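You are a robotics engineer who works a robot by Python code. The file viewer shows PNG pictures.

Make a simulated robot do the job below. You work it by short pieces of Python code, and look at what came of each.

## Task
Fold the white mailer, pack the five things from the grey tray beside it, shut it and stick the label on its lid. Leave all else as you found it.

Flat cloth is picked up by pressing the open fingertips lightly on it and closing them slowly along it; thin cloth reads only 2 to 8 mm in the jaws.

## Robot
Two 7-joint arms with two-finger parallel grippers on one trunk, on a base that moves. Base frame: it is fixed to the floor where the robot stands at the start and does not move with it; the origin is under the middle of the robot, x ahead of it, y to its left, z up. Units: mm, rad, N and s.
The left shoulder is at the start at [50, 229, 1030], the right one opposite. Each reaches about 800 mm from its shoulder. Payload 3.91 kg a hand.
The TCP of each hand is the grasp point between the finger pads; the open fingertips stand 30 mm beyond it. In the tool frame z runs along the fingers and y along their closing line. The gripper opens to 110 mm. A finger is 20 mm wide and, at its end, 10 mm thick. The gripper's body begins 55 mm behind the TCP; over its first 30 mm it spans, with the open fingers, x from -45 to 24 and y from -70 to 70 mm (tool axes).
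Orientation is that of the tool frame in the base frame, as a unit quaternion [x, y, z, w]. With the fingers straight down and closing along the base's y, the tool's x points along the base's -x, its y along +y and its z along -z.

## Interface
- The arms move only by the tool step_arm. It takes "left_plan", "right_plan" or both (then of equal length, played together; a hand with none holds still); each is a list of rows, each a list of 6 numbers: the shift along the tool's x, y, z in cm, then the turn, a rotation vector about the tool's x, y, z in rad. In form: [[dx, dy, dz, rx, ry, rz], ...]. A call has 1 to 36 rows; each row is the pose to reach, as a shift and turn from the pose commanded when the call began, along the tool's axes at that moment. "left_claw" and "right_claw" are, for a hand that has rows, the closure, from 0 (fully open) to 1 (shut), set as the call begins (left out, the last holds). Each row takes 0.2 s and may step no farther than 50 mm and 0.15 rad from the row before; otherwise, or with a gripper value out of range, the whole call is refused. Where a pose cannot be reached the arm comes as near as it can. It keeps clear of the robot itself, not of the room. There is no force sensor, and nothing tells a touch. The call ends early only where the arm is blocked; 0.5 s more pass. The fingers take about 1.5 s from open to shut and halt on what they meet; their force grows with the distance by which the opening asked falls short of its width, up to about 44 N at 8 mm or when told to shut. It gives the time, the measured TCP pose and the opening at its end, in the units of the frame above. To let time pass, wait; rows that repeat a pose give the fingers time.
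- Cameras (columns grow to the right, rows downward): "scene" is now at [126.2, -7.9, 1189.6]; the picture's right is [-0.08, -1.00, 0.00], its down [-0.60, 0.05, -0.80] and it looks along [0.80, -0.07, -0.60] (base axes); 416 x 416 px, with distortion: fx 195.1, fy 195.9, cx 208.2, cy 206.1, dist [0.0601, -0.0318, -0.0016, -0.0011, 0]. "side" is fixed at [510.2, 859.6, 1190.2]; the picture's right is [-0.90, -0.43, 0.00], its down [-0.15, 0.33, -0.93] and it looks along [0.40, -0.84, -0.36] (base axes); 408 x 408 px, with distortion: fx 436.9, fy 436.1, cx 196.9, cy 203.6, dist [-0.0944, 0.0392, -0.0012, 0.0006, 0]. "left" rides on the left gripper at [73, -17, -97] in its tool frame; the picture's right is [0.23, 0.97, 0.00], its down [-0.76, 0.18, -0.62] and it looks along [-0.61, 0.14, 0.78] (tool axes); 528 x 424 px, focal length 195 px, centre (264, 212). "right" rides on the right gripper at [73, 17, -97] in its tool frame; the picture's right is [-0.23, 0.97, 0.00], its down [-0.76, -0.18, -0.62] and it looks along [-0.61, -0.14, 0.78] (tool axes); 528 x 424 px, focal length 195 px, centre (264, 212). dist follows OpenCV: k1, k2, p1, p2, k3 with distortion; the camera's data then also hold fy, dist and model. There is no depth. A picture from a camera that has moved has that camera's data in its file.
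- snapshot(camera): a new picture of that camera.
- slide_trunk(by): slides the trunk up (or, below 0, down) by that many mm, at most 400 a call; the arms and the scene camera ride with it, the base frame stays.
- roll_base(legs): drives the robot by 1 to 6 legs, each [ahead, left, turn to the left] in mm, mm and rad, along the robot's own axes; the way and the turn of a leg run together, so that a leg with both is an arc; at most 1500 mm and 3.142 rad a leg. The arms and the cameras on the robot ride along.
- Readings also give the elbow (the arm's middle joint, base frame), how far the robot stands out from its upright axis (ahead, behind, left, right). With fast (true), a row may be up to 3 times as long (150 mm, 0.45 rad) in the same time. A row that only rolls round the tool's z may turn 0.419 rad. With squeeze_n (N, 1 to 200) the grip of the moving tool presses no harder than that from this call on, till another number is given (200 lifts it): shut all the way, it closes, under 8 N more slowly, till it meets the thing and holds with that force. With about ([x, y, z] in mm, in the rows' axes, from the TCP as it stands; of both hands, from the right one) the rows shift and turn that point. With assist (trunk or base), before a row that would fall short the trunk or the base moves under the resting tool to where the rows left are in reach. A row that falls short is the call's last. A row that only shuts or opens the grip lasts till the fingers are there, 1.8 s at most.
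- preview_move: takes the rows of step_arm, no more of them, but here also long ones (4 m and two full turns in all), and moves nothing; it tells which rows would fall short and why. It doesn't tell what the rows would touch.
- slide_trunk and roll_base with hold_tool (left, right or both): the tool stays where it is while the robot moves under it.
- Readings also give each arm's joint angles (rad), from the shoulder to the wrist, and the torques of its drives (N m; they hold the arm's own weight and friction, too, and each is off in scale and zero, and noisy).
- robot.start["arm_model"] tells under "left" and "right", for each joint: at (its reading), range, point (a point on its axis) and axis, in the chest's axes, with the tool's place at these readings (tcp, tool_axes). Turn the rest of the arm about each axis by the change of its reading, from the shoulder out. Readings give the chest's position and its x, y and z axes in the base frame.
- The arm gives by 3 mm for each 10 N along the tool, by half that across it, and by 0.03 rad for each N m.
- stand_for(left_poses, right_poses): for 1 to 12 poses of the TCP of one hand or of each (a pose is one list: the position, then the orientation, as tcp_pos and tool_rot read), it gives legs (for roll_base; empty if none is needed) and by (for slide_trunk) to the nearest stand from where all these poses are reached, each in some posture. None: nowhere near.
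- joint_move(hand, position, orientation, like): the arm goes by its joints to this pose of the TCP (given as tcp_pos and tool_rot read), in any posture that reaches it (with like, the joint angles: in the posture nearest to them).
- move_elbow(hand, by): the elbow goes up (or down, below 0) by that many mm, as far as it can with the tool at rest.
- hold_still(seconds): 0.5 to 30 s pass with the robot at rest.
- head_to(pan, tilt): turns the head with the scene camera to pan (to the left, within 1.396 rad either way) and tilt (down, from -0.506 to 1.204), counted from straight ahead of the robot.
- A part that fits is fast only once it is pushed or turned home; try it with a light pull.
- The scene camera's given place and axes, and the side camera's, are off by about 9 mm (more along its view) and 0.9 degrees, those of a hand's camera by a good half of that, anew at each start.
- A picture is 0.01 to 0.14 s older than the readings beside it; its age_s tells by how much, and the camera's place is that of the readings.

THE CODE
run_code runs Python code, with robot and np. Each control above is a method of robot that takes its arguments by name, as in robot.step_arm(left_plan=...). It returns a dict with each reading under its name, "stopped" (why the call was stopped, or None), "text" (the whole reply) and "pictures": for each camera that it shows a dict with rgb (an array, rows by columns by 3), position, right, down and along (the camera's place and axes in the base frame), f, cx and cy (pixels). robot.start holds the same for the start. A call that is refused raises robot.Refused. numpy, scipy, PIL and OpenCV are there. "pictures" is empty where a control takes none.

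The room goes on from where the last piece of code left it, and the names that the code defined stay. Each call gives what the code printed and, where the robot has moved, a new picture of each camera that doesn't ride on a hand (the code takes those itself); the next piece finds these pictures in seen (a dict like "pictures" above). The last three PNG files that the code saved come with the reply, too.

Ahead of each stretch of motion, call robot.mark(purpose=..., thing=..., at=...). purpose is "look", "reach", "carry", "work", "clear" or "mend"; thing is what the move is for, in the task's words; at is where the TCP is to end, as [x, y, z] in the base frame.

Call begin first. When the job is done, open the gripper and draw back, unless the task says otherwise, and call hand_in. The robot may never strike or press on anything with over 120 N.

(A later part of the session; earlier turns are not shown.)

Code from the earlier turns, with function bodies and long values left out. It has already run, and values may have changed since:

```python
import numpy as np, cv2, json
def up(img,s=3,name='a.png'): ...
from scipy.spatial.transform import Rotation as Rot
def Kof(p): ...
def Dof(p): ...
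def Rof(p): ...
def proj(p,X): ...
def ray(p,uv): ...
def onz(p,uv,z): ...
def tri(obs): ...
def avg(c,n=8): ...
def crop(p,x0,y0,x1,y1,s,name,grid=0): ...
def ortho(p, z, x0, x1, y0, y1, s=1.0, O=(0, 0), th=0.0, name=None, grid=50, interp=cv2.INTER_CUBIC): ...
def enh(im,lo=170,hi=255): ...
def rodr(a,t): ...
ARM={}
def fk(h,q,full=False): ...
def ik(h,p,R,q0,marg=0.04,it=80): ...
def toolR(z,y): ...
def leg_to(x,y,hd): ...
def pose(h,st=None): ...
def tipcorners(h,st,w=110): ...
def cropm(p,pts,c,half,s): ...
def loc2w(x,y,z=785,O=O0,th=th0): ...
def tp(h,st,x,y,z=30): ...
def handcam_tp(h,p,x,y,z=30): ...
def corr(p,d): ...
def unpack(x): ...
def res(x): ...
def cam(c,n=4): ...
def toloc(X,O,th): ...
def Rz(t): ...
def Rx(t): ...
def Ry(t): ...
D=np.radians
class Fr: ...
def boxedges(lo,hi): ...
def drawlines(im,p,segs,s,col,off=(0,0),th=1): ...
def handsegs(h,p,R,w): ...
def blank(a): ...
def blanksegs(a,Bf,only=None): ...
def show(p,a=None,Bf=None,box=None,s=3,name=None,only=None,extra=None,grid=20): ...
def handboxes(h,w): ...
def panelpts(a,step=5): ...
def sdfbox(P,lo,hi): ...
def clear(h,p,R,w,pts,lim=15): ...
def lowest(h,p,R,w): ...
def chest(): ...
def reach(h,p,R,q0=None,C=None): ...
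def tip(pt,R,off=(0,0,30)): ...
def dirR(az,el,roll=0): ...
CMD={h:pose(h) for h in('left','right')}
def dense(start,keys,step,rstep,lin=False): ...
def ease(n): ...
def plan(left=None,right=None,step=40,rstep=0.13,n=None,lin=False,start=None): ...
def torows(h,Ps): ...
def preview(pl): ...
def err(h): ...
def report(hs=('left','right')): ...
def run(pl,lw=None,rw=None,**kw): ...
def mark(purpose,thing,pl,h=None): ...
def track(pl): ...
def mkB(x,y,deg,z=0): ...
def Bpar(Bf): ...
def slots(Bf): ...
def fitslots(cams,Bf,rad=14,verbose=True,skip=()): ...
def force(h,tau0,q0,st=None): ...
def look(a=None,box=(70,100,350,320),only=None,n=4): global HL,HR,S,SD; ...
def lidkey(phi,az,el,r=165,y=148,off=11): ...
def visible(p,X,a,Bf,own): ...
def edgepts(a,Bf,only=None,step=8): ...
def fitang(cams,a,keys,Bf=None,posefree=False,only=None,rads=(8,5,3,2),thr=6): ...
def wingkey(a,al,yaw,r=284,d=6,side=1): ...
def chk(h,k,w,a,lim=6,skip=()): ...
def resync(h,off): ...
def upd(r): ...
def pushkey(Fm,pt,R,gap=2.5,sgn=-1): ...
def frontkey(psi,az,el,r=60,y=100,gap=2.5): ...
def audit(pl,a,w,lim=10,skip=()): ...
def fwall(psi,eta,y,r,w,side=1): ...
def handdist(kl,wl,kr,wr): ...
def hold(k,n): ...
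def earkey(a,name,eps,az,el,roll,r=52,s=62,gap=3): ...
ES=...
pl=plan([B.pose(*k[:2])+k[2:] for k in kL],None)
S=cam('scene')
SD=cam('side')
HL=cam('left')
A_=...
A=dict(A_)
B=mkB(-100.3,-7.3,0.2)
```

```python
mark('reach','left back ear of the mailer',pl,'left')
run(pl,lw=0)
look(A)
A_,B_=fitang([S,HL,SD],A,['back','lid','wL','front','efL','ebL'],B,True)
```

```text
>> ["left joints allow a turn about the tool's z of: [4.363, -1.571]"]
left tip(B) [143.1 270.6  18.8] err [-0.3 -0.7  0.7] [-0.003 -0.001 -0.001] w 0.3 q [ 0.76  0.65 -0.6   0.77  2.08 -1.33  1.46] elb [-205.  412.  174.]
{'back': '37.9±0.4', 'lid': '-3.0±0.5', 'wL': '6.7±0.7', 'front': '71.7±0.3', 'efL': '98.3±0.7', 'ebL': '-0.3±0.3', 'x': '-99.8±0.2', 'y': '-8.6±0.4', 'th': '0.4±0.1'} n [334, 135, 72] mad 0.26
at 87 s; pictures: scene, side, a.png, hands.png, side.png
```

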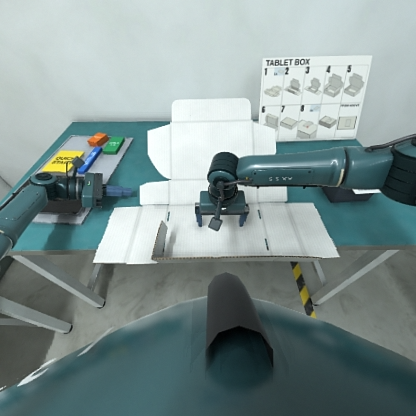

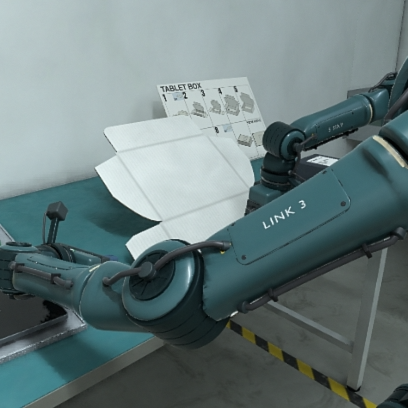

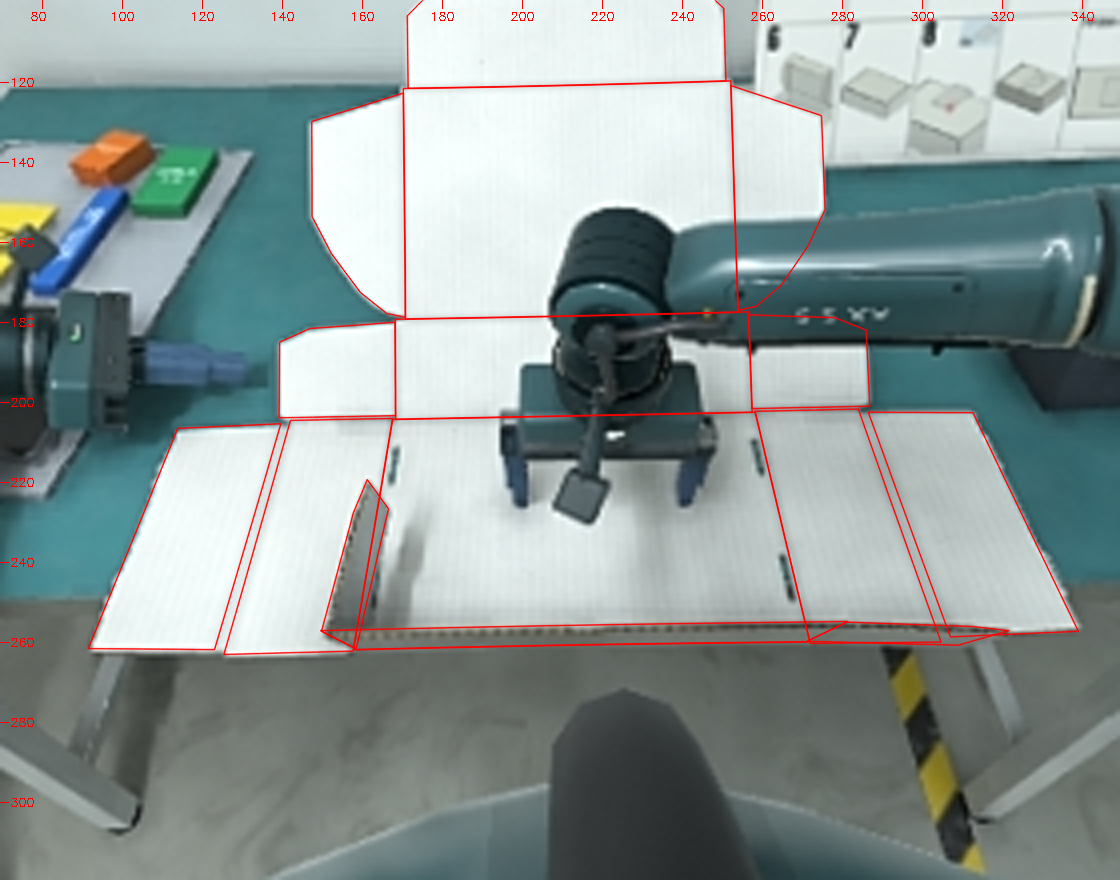

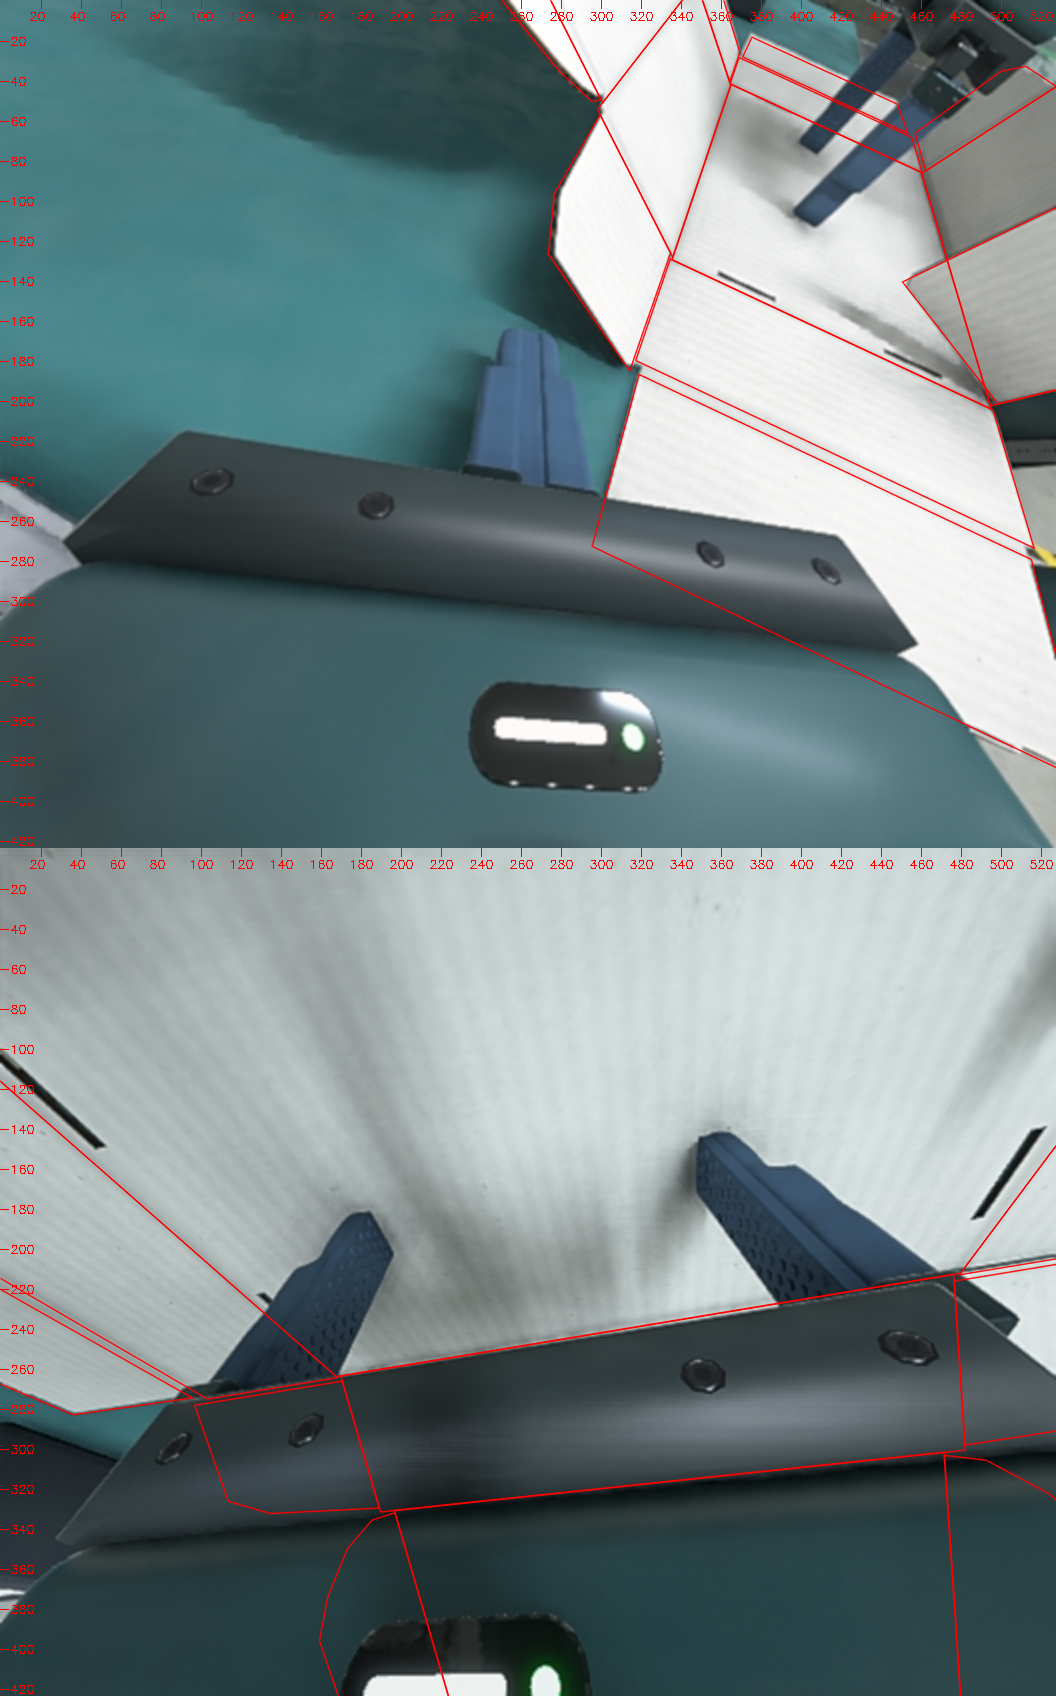

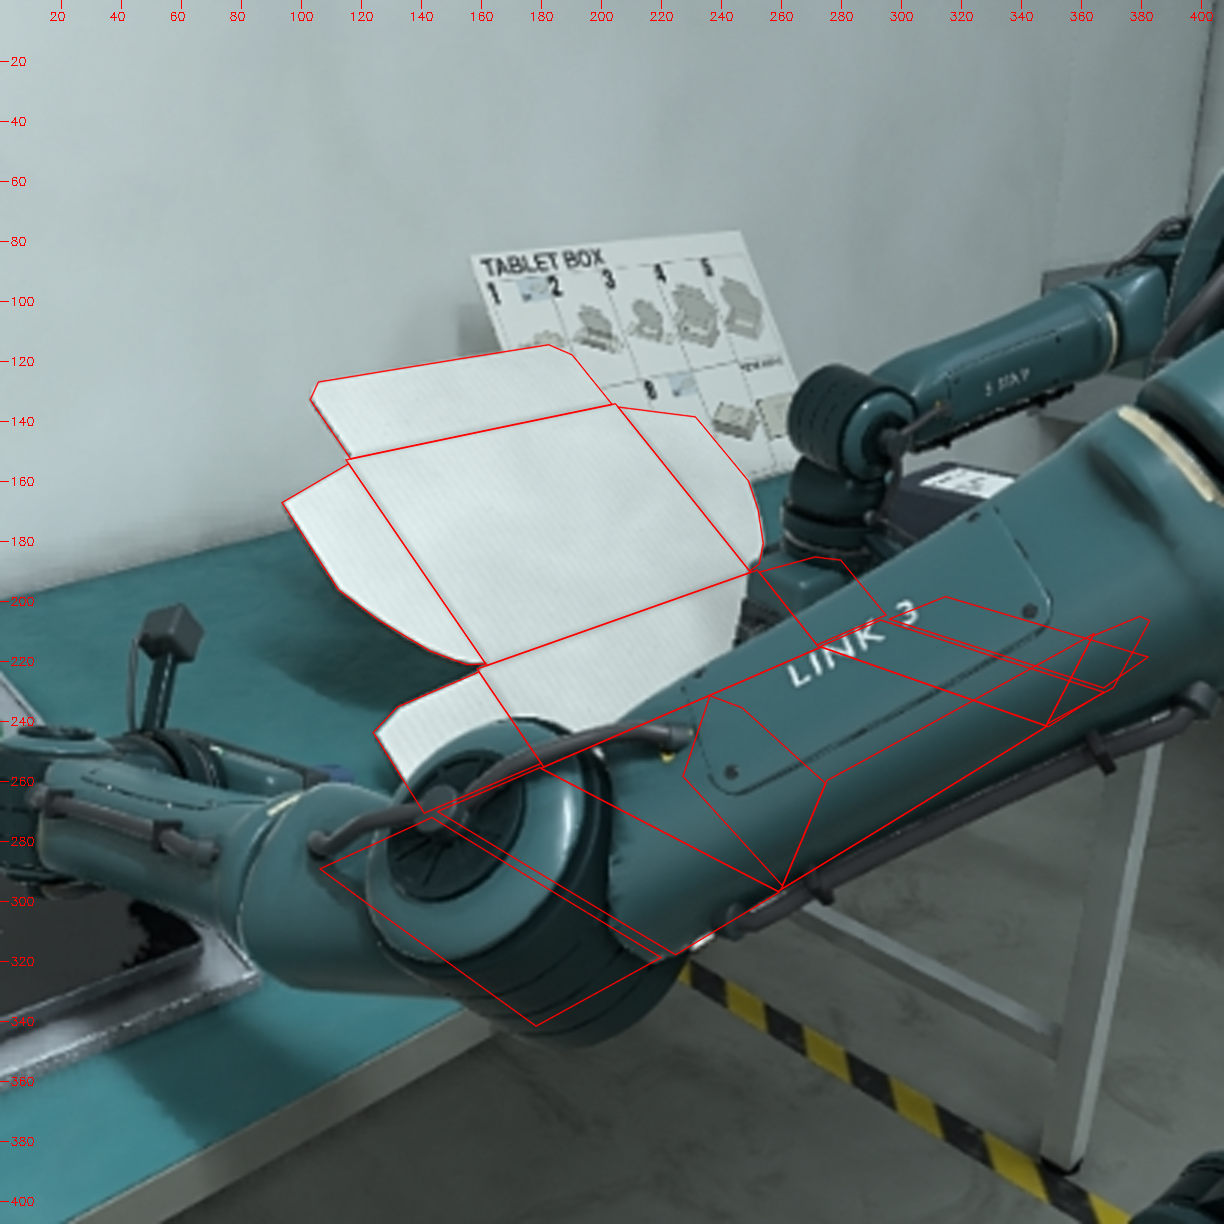

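```python
A.update(back=37,lid=-1.5,front=72,efL=98);B=mkB(-100,-8,0.3)
ES2=[(-4,-72,23,58,78),(15,-72,23,54,76),(35,-72,24,50,72),(52,-72,26,48,68)]
ks=[earkey(A,'ebL',e,az,el,180,r,s) for e,az,el,r,s in ES2]
for (e,*_),k in zip(ES2,ks):
    a=dict(A,ebL=max(e,0));print(e,(k[0]+30*k[1][:,2]).round(),chk('left',k,0,a))
pl=plan([B.pose(*k)+(22,) for k in ks])
print(len(pl['left']));track(pl)
for p,R in pl['left']:
    k=(B.l(p),B.R.T@R);print((k[0]+30*k[1][:,2]).round(),chk('left',k,0,A))
```

```text
-4 [158. 222.  19.] (('f+', 9.5), [(-1.5, 'ebL', 'f+'), (-0.3, 'ebL', 'F+'), (1.6, 'ebL', 'F-'), (1.6, 'ebL', 'f-')])
15 [140. 223.  35.] (('f+', 26.1), [(-1.2, 'ebL', 'f+'), (3.0, 'ebL', 'F+'), (4.2, 'ebL', 'f-'), (5.2, 'ebL', 'F-')])
35 [122. 214.  52.] (('f+', 42.8), [(3.3, 'ebL', 'f+'), (4.6, 'ebL', 'F+')])
52 [111. 200.  64.] (('f+', 54.7), [(3.7, 'ebL', 'f+')])
7
left own ik end [ 0.62  0.79 -0.63  1.34  2.   -1.06  1.84] bad []
[150. 256.  18.] (('f+', 8.8), [])
[157. 232.  18.] (('f+', 9.0), [(0.5, 'ebL', 'f+')])
[158. 222.  19.] (('f+', 9.5), [(-1.5, 'ebL', 'f+'), (-0.3, 'ebL', 'F+'), (1.6, 'ebL', 'F-'), (1.6, 'ebL', 'f-')])
[143. 223.  32.] (('f+', 23.2), [(-4.4, 'ebL', 'f-'), (-3.2, 'ebL', 'f+')])
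[128. 219.  46.] (('f+', 37.2), [])
[116. 208.  58.] (('f+', 49.3), [])
[111. 200.  64.] (('f+', 54.7), [])
at 87 s; pictures: none, as the robot has not moved
```

```python
Rr=dirR(-72,23,180)
ks2=[tip((155,248,13),Rr),tip((157,224,14),Rr)]+ks[1:]
pl=plan([B.pose(*k)+(20,) for k in ks2])
for p,R in pl['left']:
    k=(B.l(p),B.R.T@R);print((k[0]+30*k[1][:,2]).round(),chk('left',k,0,A))
mark('work','left back ear of the mailer',pl,'left')
run(pl)
look(dict(A,ebL=50))
for b0,e0 in[(37,50),(50,35),(62,22)]:
    A_,B_=fitang([S,HL,SD],dict(A,back=b0,ebL=e0),['back','lid','wL','ebL'],B,False)
```

```text
[149. 264.  15.] (('f+', 6.3), [])
[155. 248.  13.] (('f+', 3.8), [])
[157. 227.  14.] (('f+', 4.4), [(1.0, 'ebL', 'f+'), (2.0, 'ebL', 'F+')])
[152. 224.  21.] (('f+', 11.7), [(-3.5, 'ebL', 'f+'), (-1.0, 'ebL', 'f-'), (3.2, 'ebL', 'F-'), (3.3, 'ebL', 'F+')])
[138. 223.  37.] (('f+', 27.9), [(-2.7, 'ebL', 'f-'), (0.8, 'ebL', 'f+')])
[126. 217.  49.] (('f+', 39.6), [])
[115. 207.  59.] (('f+', 50.0), [])
[111. 200.  64.] (('f+', 54.7), [])
>> ["left joints allow a turn about the tool's z of: [4.887, -1.222]"]
left tip(B) [111.5 199.2  63.8] err [ 0.4 -1.   0.1] [0.001 0.003 0.002] w 0.3 q [ 0.64  0.8  -0.66  1.34  2.01 -1.05  1.84] elb [-244.  452.  175.]
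{'back': '44.3±0.4', 'lid': '-4.8±0.5', 'wL': '7.9±0.5', 'ebL': '47.8±0.2'} n [333, 123, 76] mad 0.46
{'back': '45.3±0.6', 'lid': '9.1±1.0', 'wL': '-9.6±1.3', 'ebL': '41.5±0.5'} n [273, 109, 40] mad 0.5
{'back': '44.2±0.4', 'lid': '18.5±0.6', 'wL': '42.2±1.2', 'ebL': '47.9±0.2'} n [281, 111, 53] mad 0.49
at 89 s; pictures: scene, side, a.png, hands.png, side.png
```

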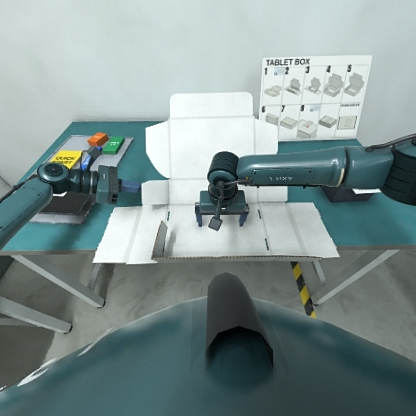

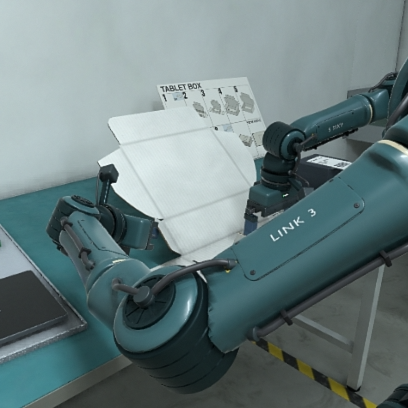

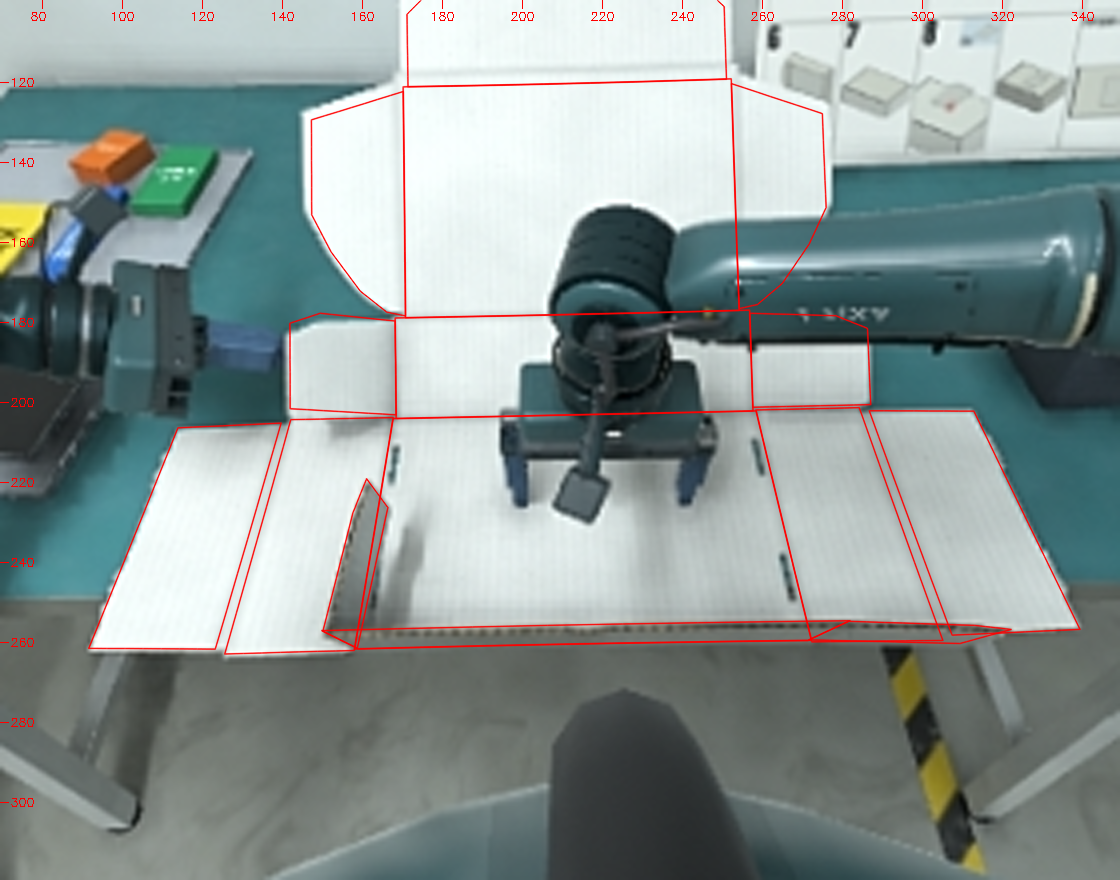

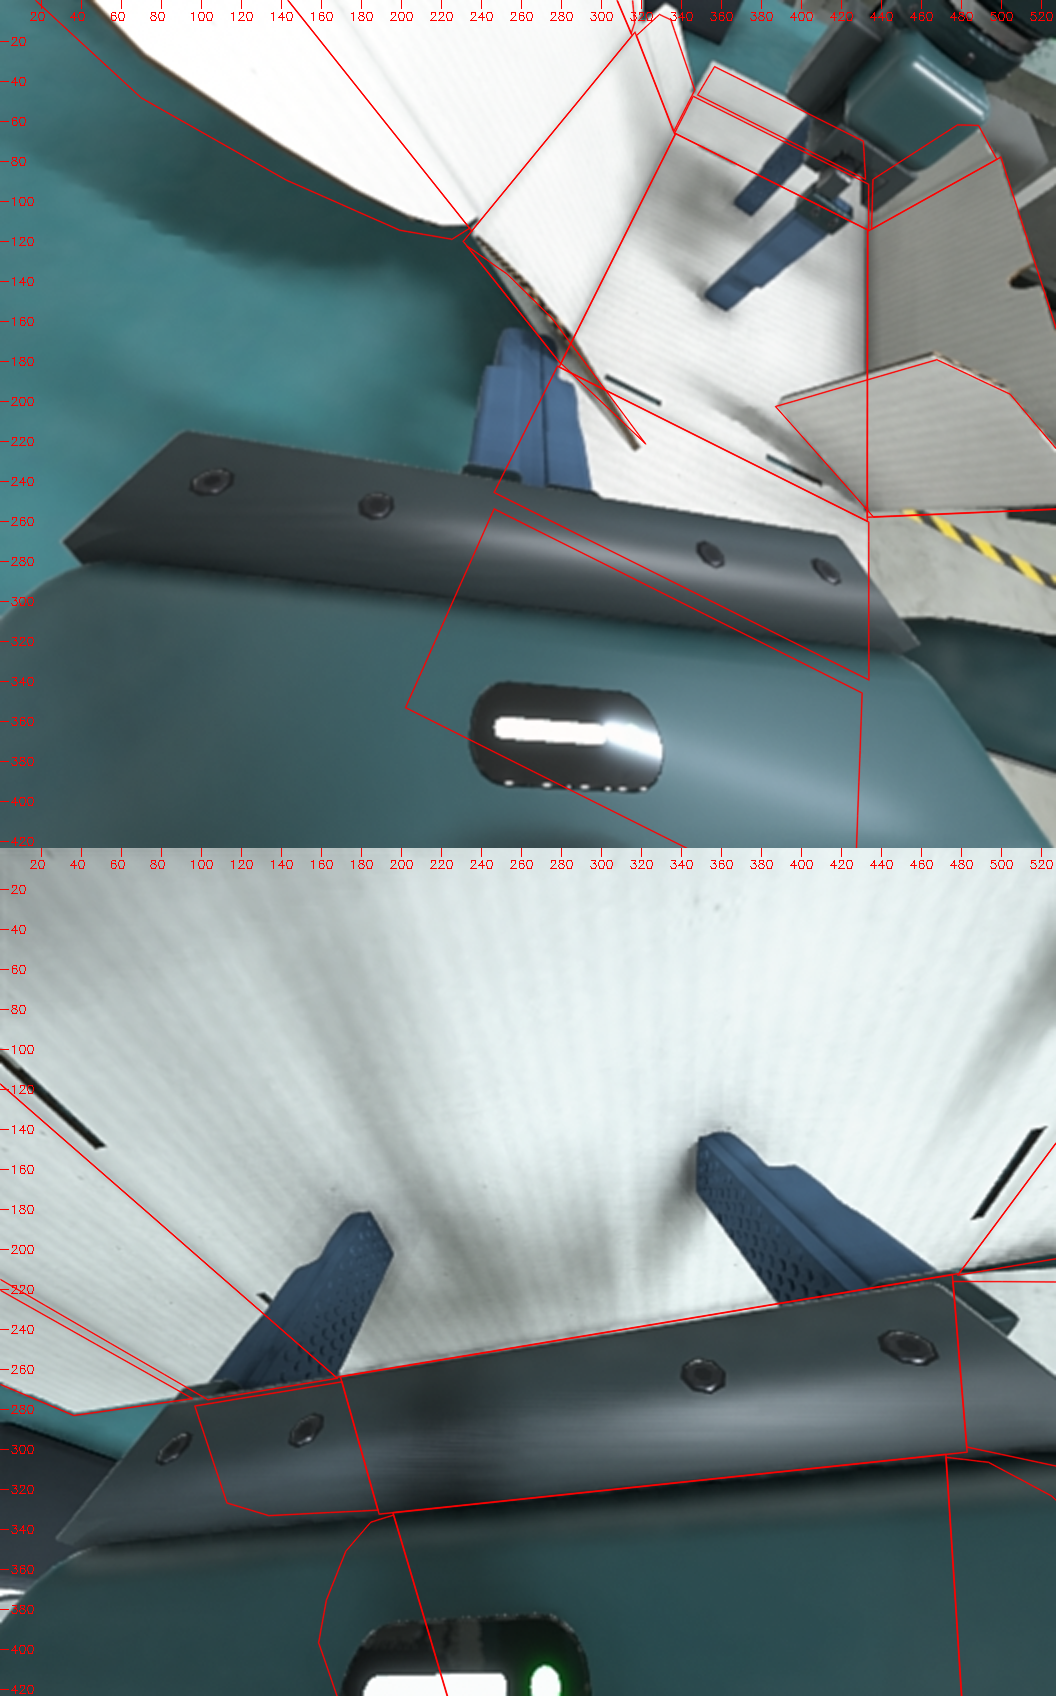

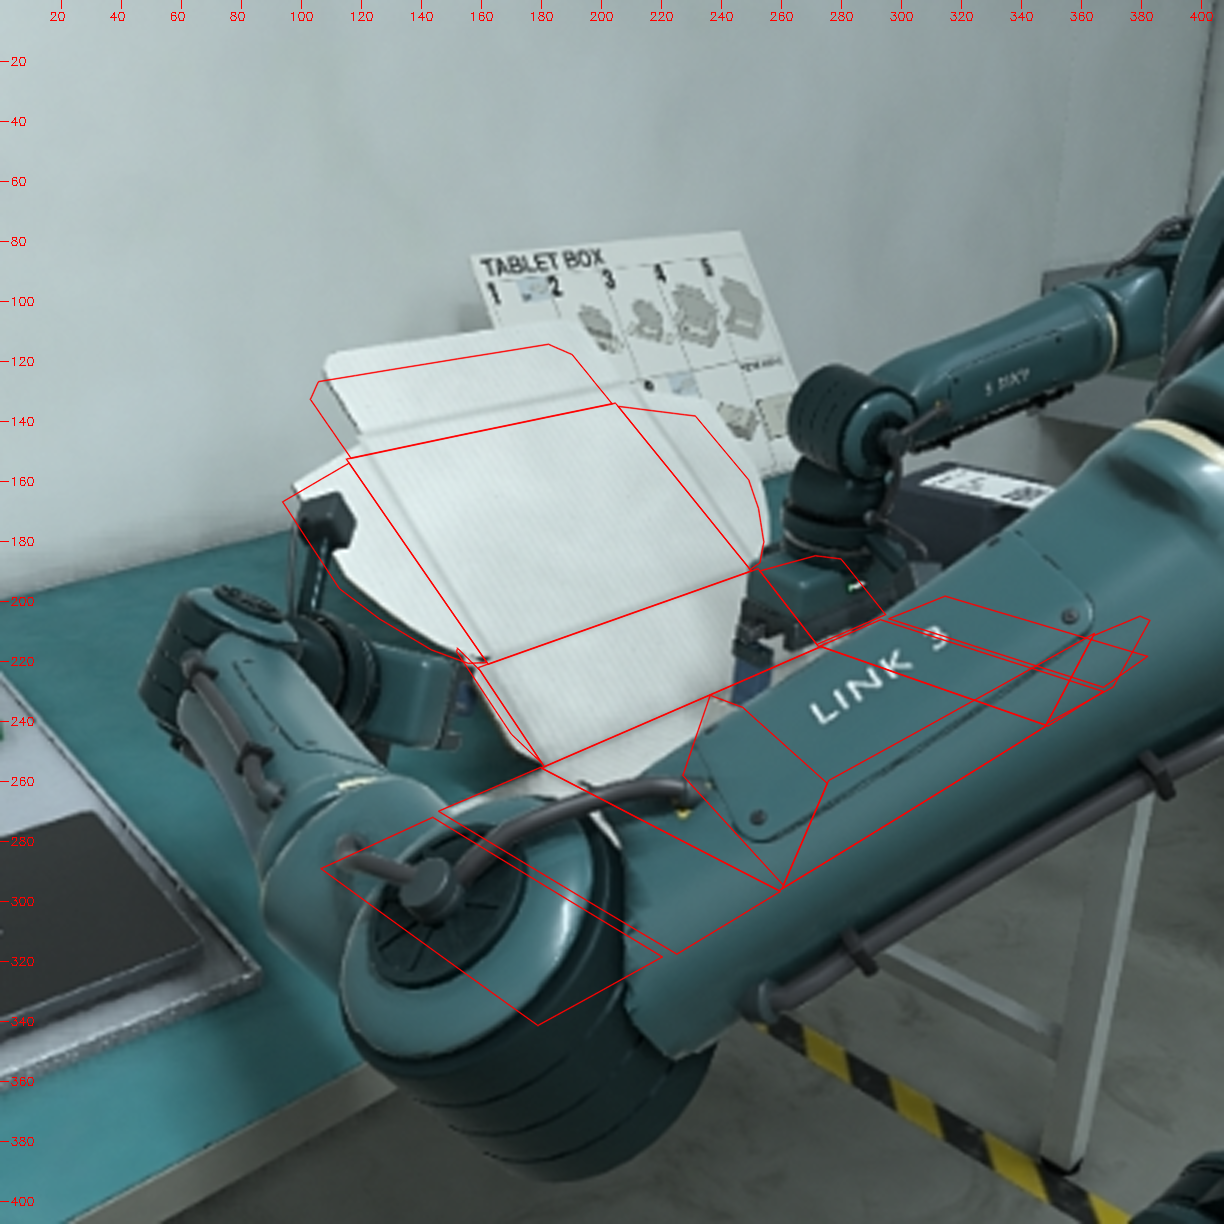

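```python
ES3=[(80,-72,30,48,64,41),(110,-70,38,46,62,38),(140,-68,46,45,62,36),(165,-66,52,44,62,35)]
ks=[]
for e,az,el,r,s,bk in ES3:
    a=dict(A,back=bk,ebL=e);k=earkey(a,'ebL',e,az,el,180,r,s);ks.append(k)
    print(e,(k[0]+30*k[1][:,2]).round(),chk('left',k,0,a),handdist(k,0,(B.l(CMD['right'][0]),B.R.T@CMD['right'][1]),110))
pl=plan([B.pose(*k)+(22,) for k in ks]);track(pl);preview(pl)
```

```text
80 [ 95. 169.  77.] (('f+', 68.7), [(3.1, 'ebL', 'f+')]) (124.4, 'f+', 'rail')
110 [ 98. 132.  76.] (('f+', 68.5), [(3.7, 'ebL', 'f+'), (4.5, 'ebL', 'f-')]) (93.3, 'f+', 'rail')
140 [109. 102.  62.] (('f+', 55.4), [(3.3, 'ebL', 'f-'), (5.1, 'ebL', 'f+')]) (81.7, 'rail', 'rail')
165 [121.  88.  45.] (('f+', 38.7), [(3.6, 'ebL', 'f-')]) (60.2, 'rail', 'rail')
left own ik end [ 0.96  0.61 -1.05  1.48  1.37 -1.05  2.65] bad []
preview 8 rows: every row is in reach
at 89 s; pictures: scene, side
```

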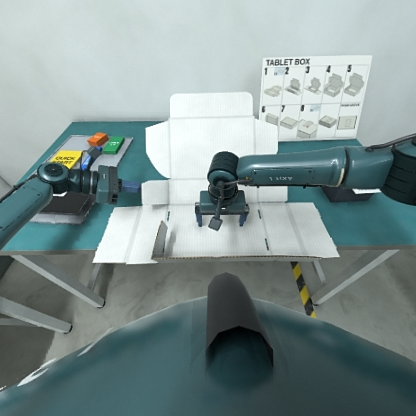

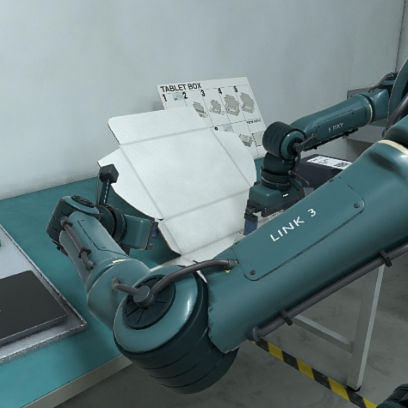

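```python
mark('work','left back ear of the mailer',pl,'left')
run(pl)
look(dict(A,ebL=160,back=33))
for b0,e0 in[(35,163),(28,155)]:
    A_,B_=fitang([S,HL,SD],dict(A,back=b0,ebL=e0),['back','lid','wL','ebL'],B,False)
```

```text
>> ["left joints allow a turn about the tool's z of: [5.585, -0.349]"]
left tip(B) [120.1  87.5  45.2] err [-1.1 -0.4  0.4] [0.003 0.005 0.002] w 0.3 q [ 0.95  0.61 -1.03  1.49  1.35 -1.07  2.65] elb [-170.  398.  201.]
{'back': '36.6±0.4', 'lid': '-4.2±0.6', 'wL': '6.8±0.8', 'ebL': '161.8±0.6'} n [308, 20, 69] mad 0.25
{'back': '36.6±0.4', 'lid': '-4.2±0.6', 'wL': '6.8±0.8', 'ebL': '161.8±0.6'} n [308, 20, 69] mad 0.25
at 92 s; pictures: scene, side, a.png, hands.png, side.png
```

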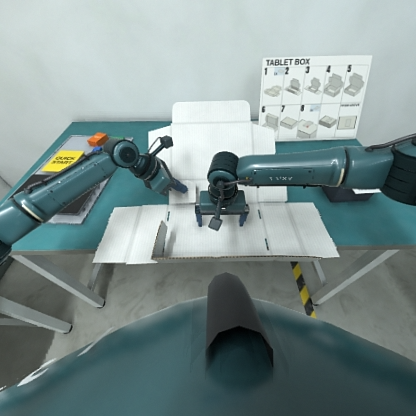

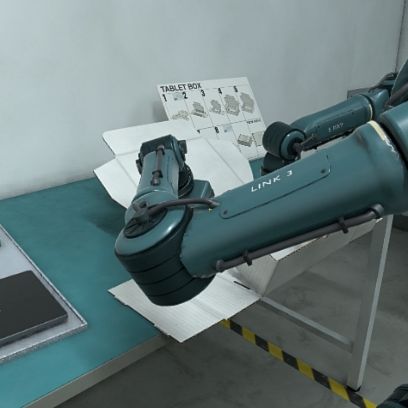

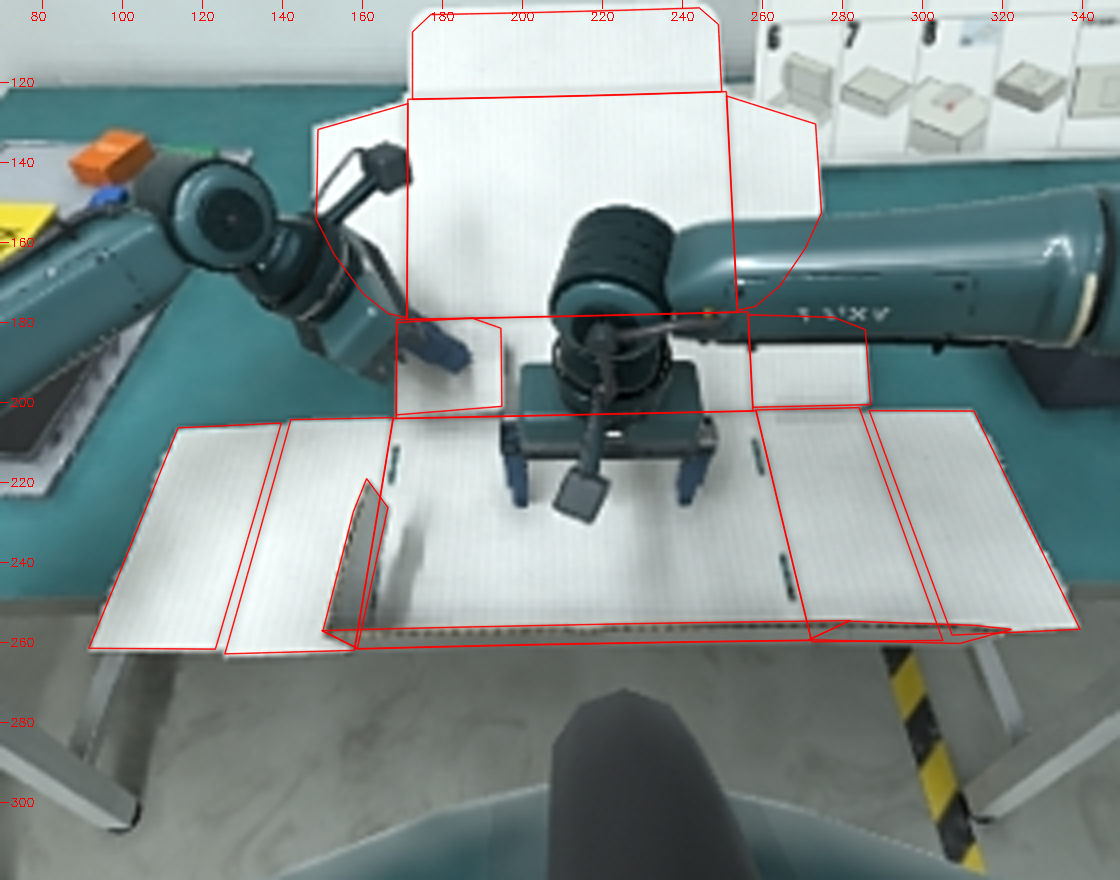

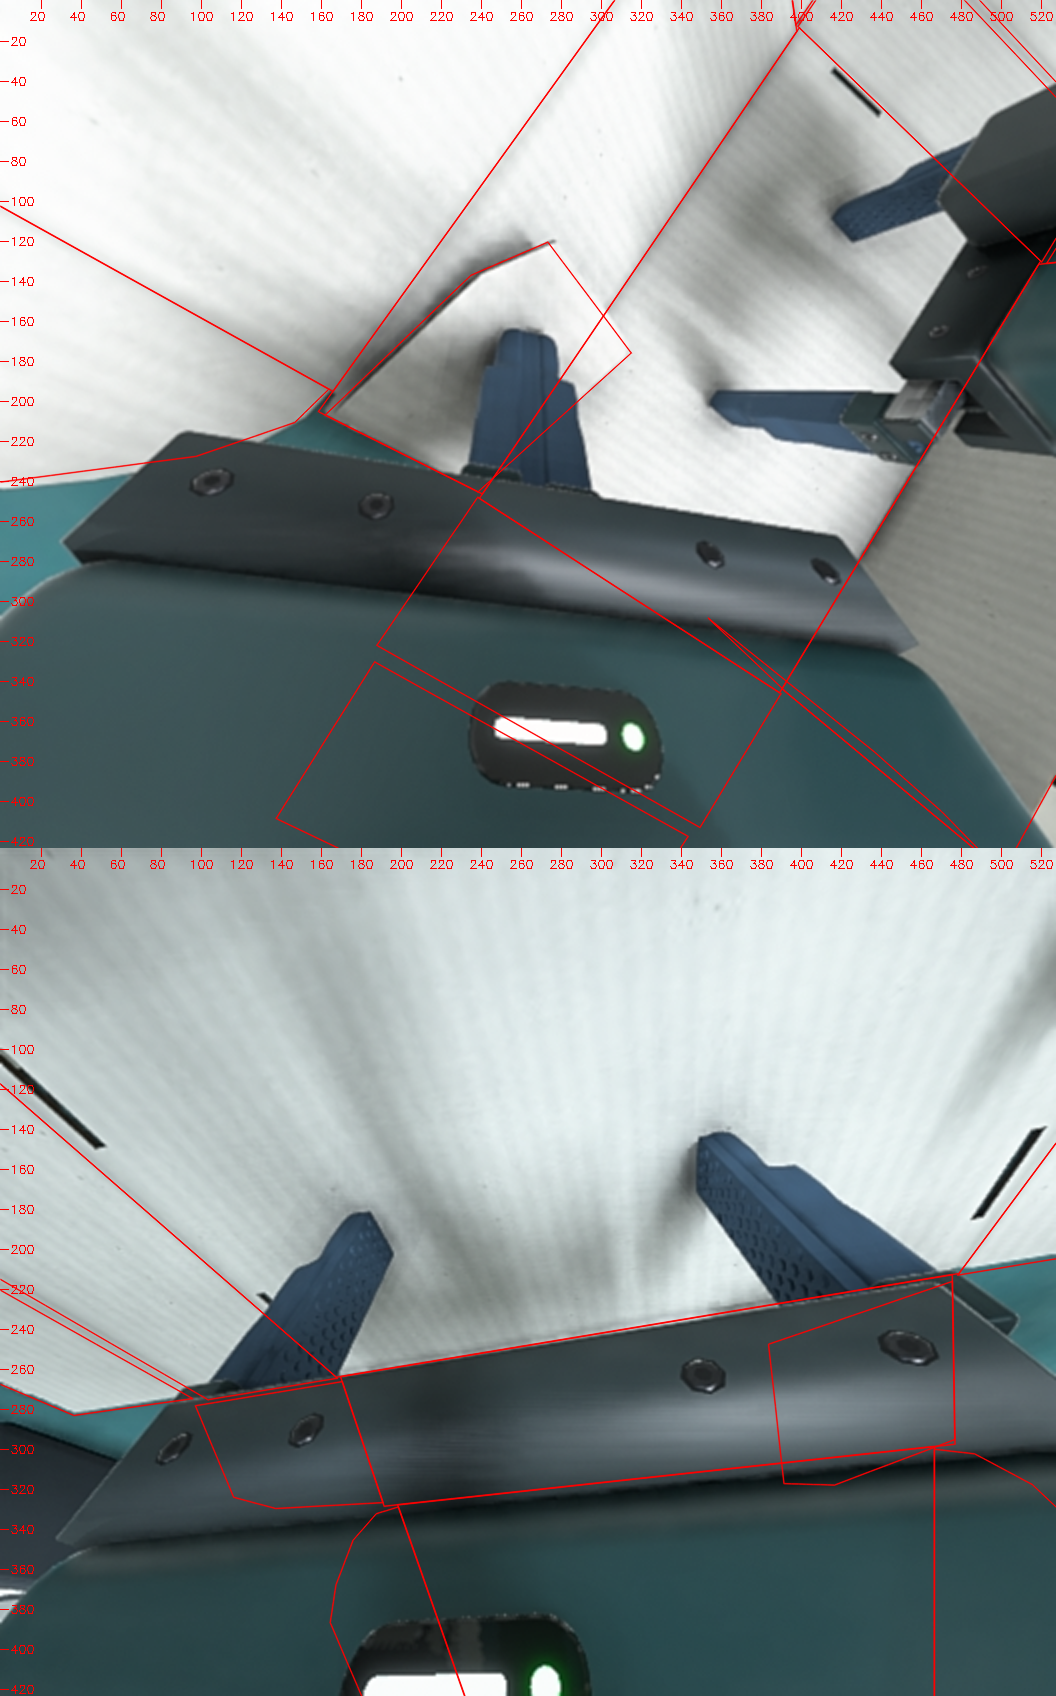

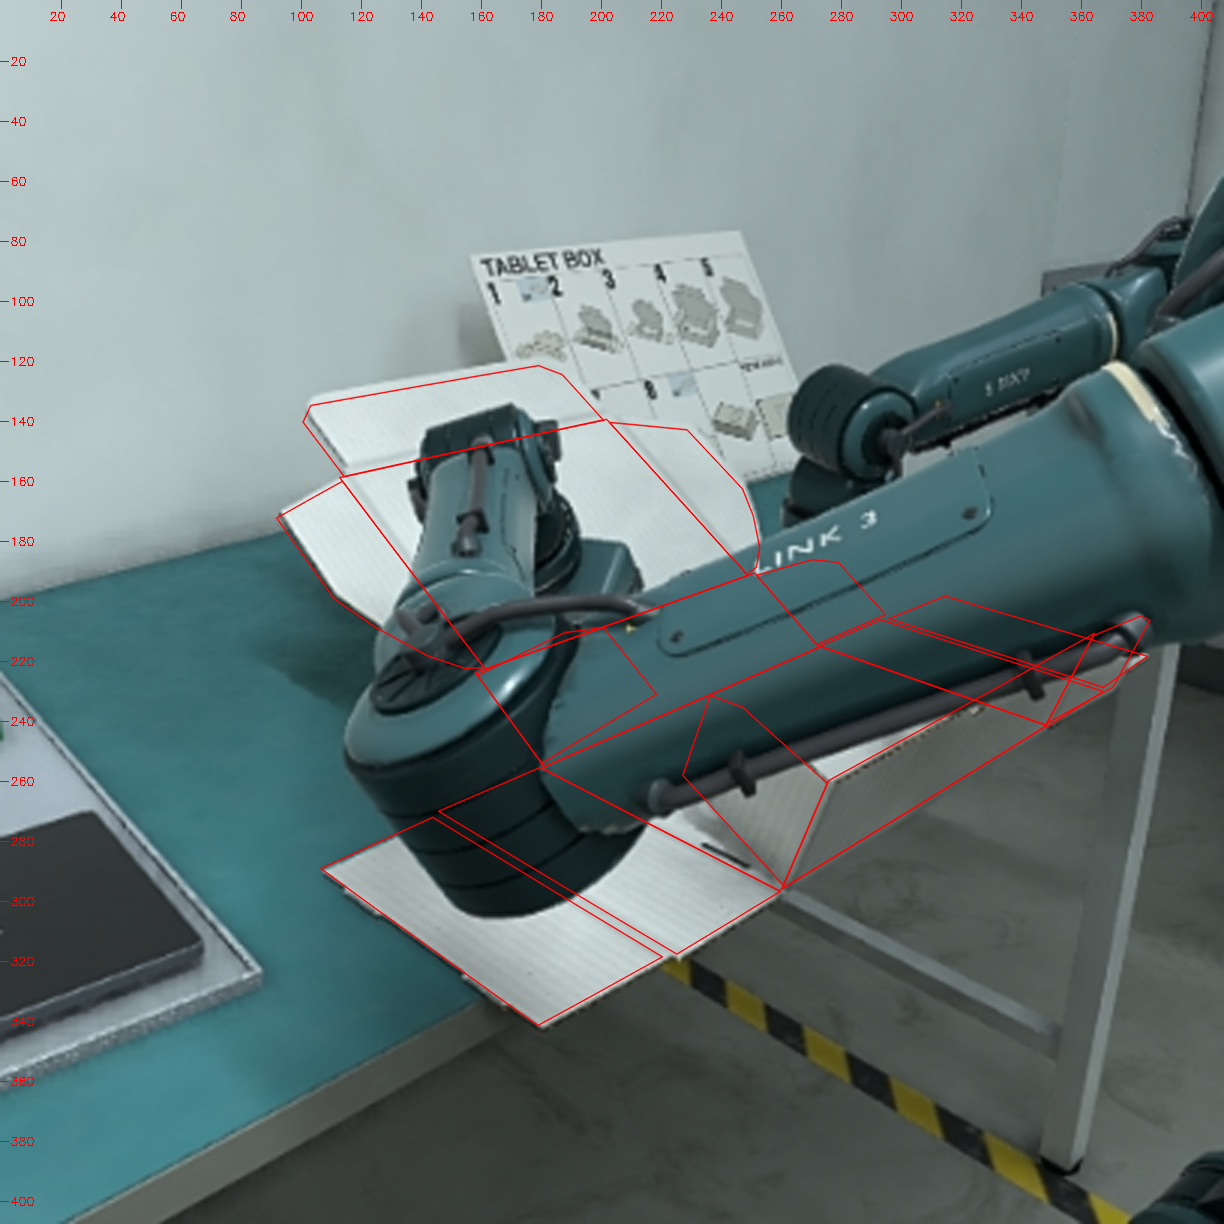

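```python
print(np.round(ARM['left']['range'],2) if 'range' in ARM['left'] else ARM['left'].keys())
report()
A.update(back=36.5,lid=-2,ebL=92)
def earpinch(a,th,eps,tilt,r=32,s=66,depth=33):
    b=dict(a,back=th,ebL=eps);Fm=blank(b)['ebL'][1];c=Fm.w([99+r,145.5+s,-1.25]);n=-Fm.R[:,2]
    z=np.array([np.sin(D(tilt)),0,-np.cos(D(tilt))]);z=z-n*(z@n);z/=np.linalg.norm(z)
    R=toolR(z,n);return c+z*(depth-30),R
kRb=lambda h='right':(B.l(CMD[h][0]),B.R.T@CMD[h][1])
for th,eps,tl in[(36.5,92,-15),(36.5,92,-8),(50,94,-8),(65,97,-8),(78,100,-6),(88,102,4)]:
    k=earpinch(A,th,eps,tl);a=dict(A,back=th,ebL=eps);q,e=reach('left',*B.pose(*k))
    print(th,tl,(k[0]+30*k[1][:,2]).round(),chk('left',k,3,a,12),handdist(k,3,kRb(),110),q.round(2),round(e,4))
```

```text
dict_keys(['at', 'rng', 'pt', 'ax', 'tcp', 'R'])
left tip(B) [120.1  87.5  45.2] err [-1.1 -0.4  0.4] [0.003 0.005 0.002] w 0.3 q [ 0.95  0.61 -1.03  1.49  1.35 -1.07  2.65] elb [-170.  398.  201.]
right tip(B) [ 18.5 -19.1   1.6] err [2.9 1.5 5. ] [-0.    -0.001  0.006] w 110.2 q [ 1.38  0.3  -1.74  1.58 -1.86  1.33 -1.8 ] elb [ -98. -299.  288.]
36.5 -15 [ 77. 145.  40.] (('f-', 37.3), [(0.2, 'ebL', 'F-'), (0.2, 'ebL', 'f-'), (2.7, 'ebL', 'F+'), (2.7, 'ebL', 'f+')]) (62.7, 'rail', 'house') [ 1.27  0.35 -1.34  1.09  1.42 -1.76  0.75] 0.0001
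36.5 -8 [ 81. 145.  39.] (('f-', 37.7), [(0.2, 'ebL', 'F-'), (0.2, 'ebL', 'f-'), (2.7, 'ebL', 'F+'), (2.7, 'ebL', 'f+')]) (59.8, 'rail', 'house') [ 1.27  0.42 -1.35  1.23  1.36 -1.68  0.82] 0.0
50 -8 [ 64. 143.  34.] (('f-', 32.3), [(0.2, 'ebL', 'F-'), (0.2, 'ebL', 'f-'), (2.8, 'ebL', 'F+'), (2.8, 'ebL', 'f+')]) (47.1, 'rail', 'rail') [ 1.25  0.44 -1.36  1.32  1.35 -1.68  0.91] 0.0005
65 -8 [ 48. 140.  24.] (('f-', 22.1), [(0.2, 'ebL', 'F-'), (0.2, 'ebL', 'f-'), (2.7, 'ebL', 'F+'), (2.7, 'ebL', 'f+')]) (33.9, 'rail', 'rail') [ 1.22  0.47 -1.37  1.39  1.35 -1.67  1.02] 0.0001
78 -6 [ 38. 136.  12.] (('f-', 10.6), [(0.2, 'ebL', 'F-'), (0.2, 'ebL', 'f-'), (2.7, 'ebL', 'F+'), (2.7, 'ebL', 'f+')]) (26.9, 'rail', 'rail') [ 1.19  0.5  -1.37  1.47  1.31 -1.62  1.12] 0.0
88 4 [ 37. 134.   1.] (('f+', 0.6), [(0.2, 'ebL', 'f-'), (0.3, 'ebL', 'F-'), (0.6, 'base', 'f-'), (0.7, 'base', 'f+')]) (23.4, 'house', 'rail') [ 1.17  0.56 -1.43  1.63  1.16 -1.5   1.28] 0.0002
at 92 s; pictures: none, as the robot has not moved
```

```python
print(np.round(ARM['left']['rng'],2).tolist(),np.round(ARM['right']['rng'],2).tolist())
def earpinch(a,th,eps,tilt,r=32,s=66,depth=33):
    b=dict(a,back=th,ebL=eps);Fm=blank(b)['ebL'][1];c=Fm.w([99+r,145.5+s,0]);n=-Fm.R[:,2]
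    z=np.array([np.sin(D(tilt)),0,-np.cos(D(tilt))]);z=z-n*(z@n);z/=np.linalg.norm(z)
    R=toolR(z,n);return c+z*(depth-30),R
from scipy.spatial.transform import Slerp
def slerp(R0,R1,u): return Slerp([0,1],Rot.from_matrix([R0,R1]))(u).as_matrix()
kP=earpinch(A,36.5,92,-10);R0=B.R.T@CMD['left'][1];R1=kP[1]
ks=[tip((108,98,82),slerp(R0,R1,0.18)),tip((100,108,122),slerp(R0,R1,0.45)),tip((98,128,142),slerp(R0,R1,0.8)),(kP[0]-R1[:,2]*92,R1)]
pl=plan([B.pose(*k) for k in ks]);print(len(pl['left']))
for p,R in pl['left']:
    k=(B.l(p),B.R.T@R);print((k[0]+30*k[1][:,2]).round(),chk('left',k,30,A,12)[1][:2],handdist(k,30,kRb(),110))
audit(pl,dict(A,ebL=160),30);preview(pl)
```

```text
[[-1.15, 2.97], [-0.4, 2.57], [-2.57, 2.57], [0.03, 2.51], [-2.86, 2.86], [-2.01, 2.01], [-3.0, 3.0]] [[-1.15, 2.97], [-0.4, 2.57], [-2.57, 2.57], [0.03, 2.51], [-2.86, 2.86], [-2.01, 2.01], [-3.0, 3.0]]
17
[118.  90.  52.] [(-0.4, 'ebL', 'F-'), (0.4, 'ebL', 'rail')] (65.5, 'rail', 'rail')
[113.  94.  65.] [(6.7, 'ebL', 'F-'), (8.0, 'ebL', 'F+')] (65.9, 'F+', 'rail')
[109.  97.  78.] [(10.4, 'ebL', 'F+')] (64.2, 'f+', 'rail')
[106. 100.  89.] [] (64.8, 'f+', 'rail')
[104. 102. 100.] [] (66.7, 'f+', 'rail')
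[102. 104. 109.] [] (68.8, 'cam', 'wrist')
[101. 106. 118.] [] (66.2, 'cam', 'wrist')
[100. 109. 124.] [] (65.2, 'cam', 'wrist')
[ 99. 112. 129.] [] (63.7, 'cam', 'wrist')
[ 99. 115. 134.] [] (60.9, 'cam', 'wrist')
[ 99. 119. 138.] [] (56.7, 'cam', 'wrist')
[ 99. 123. 140.] [] (54.0, 'cam', 'wrist')
[ 98. 127. 142.] [] (53.6, 'cam', 'wrist')
[ 98. 131. 141.] [] (56.0, 'cam', 'wrist')
[ 97. 135. 138.] [] (61.5, 'cam', 'wrist')
[ 96. 140. 133.] [] (69.5, 'cam', 'wrist')
[ 96. 142. 130.] [] (73.9, 'cam', 'wrist')
left 0 [118.  90.  52.] [(0.2, 'ebL', 'f-')] ik 0.0 elbow [-271.  388.  206.]
preview 17 rows: every row is in reach
at 92 s; pictures: scene, side
```

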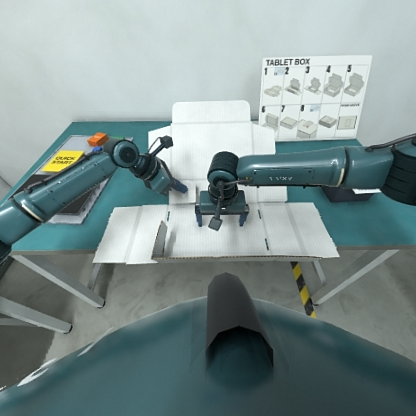

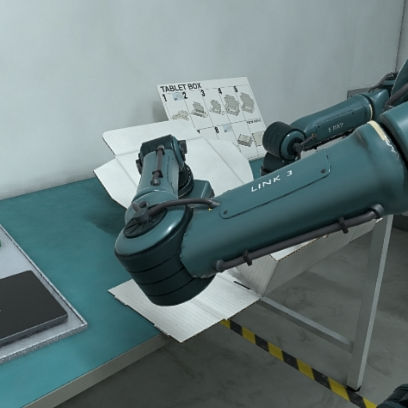

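```python
mark('reach','left back ear of the mailer',pl,'left')
run(pl,lw=30)
look(A)
for b0,e0 in[(36,92),(38,85)]:
    A_,B_=fitang([S,HL,SD],dict(A,back=b0,ebL=e0),['back','lid','wL','ebL'],B,False)
```

```text
>> ["left joints allow a turn about the tool's z of: [3.665, -2.094]"]
left tip(B) [ 95.8 141.1 129.9] err [-0.  -0.7 -0.3] [ 0.    -0.001  0.001] w 30.1 q [ 1.42  0.36 -1.29  1.14  1.45 -1.86  0.8 ] elb [-100.  326.  307.]
{'back': '31.2±0.5', 'lid': '-4.9±0.7', 'wL': '5.6±0.8', 'ebL': '87.1±0.3'} n [299, 77, 251] mad 0.5
{'back': '31.3±0.5', 'lid': '-1.9±1.0', 'wL': '1.3±1.5', 'ebL': '87.1±0.3'} n [263, 76, 233] mad 0.5
at 97 s; pictures: scene, side, a.png, hands.png, side.png
```

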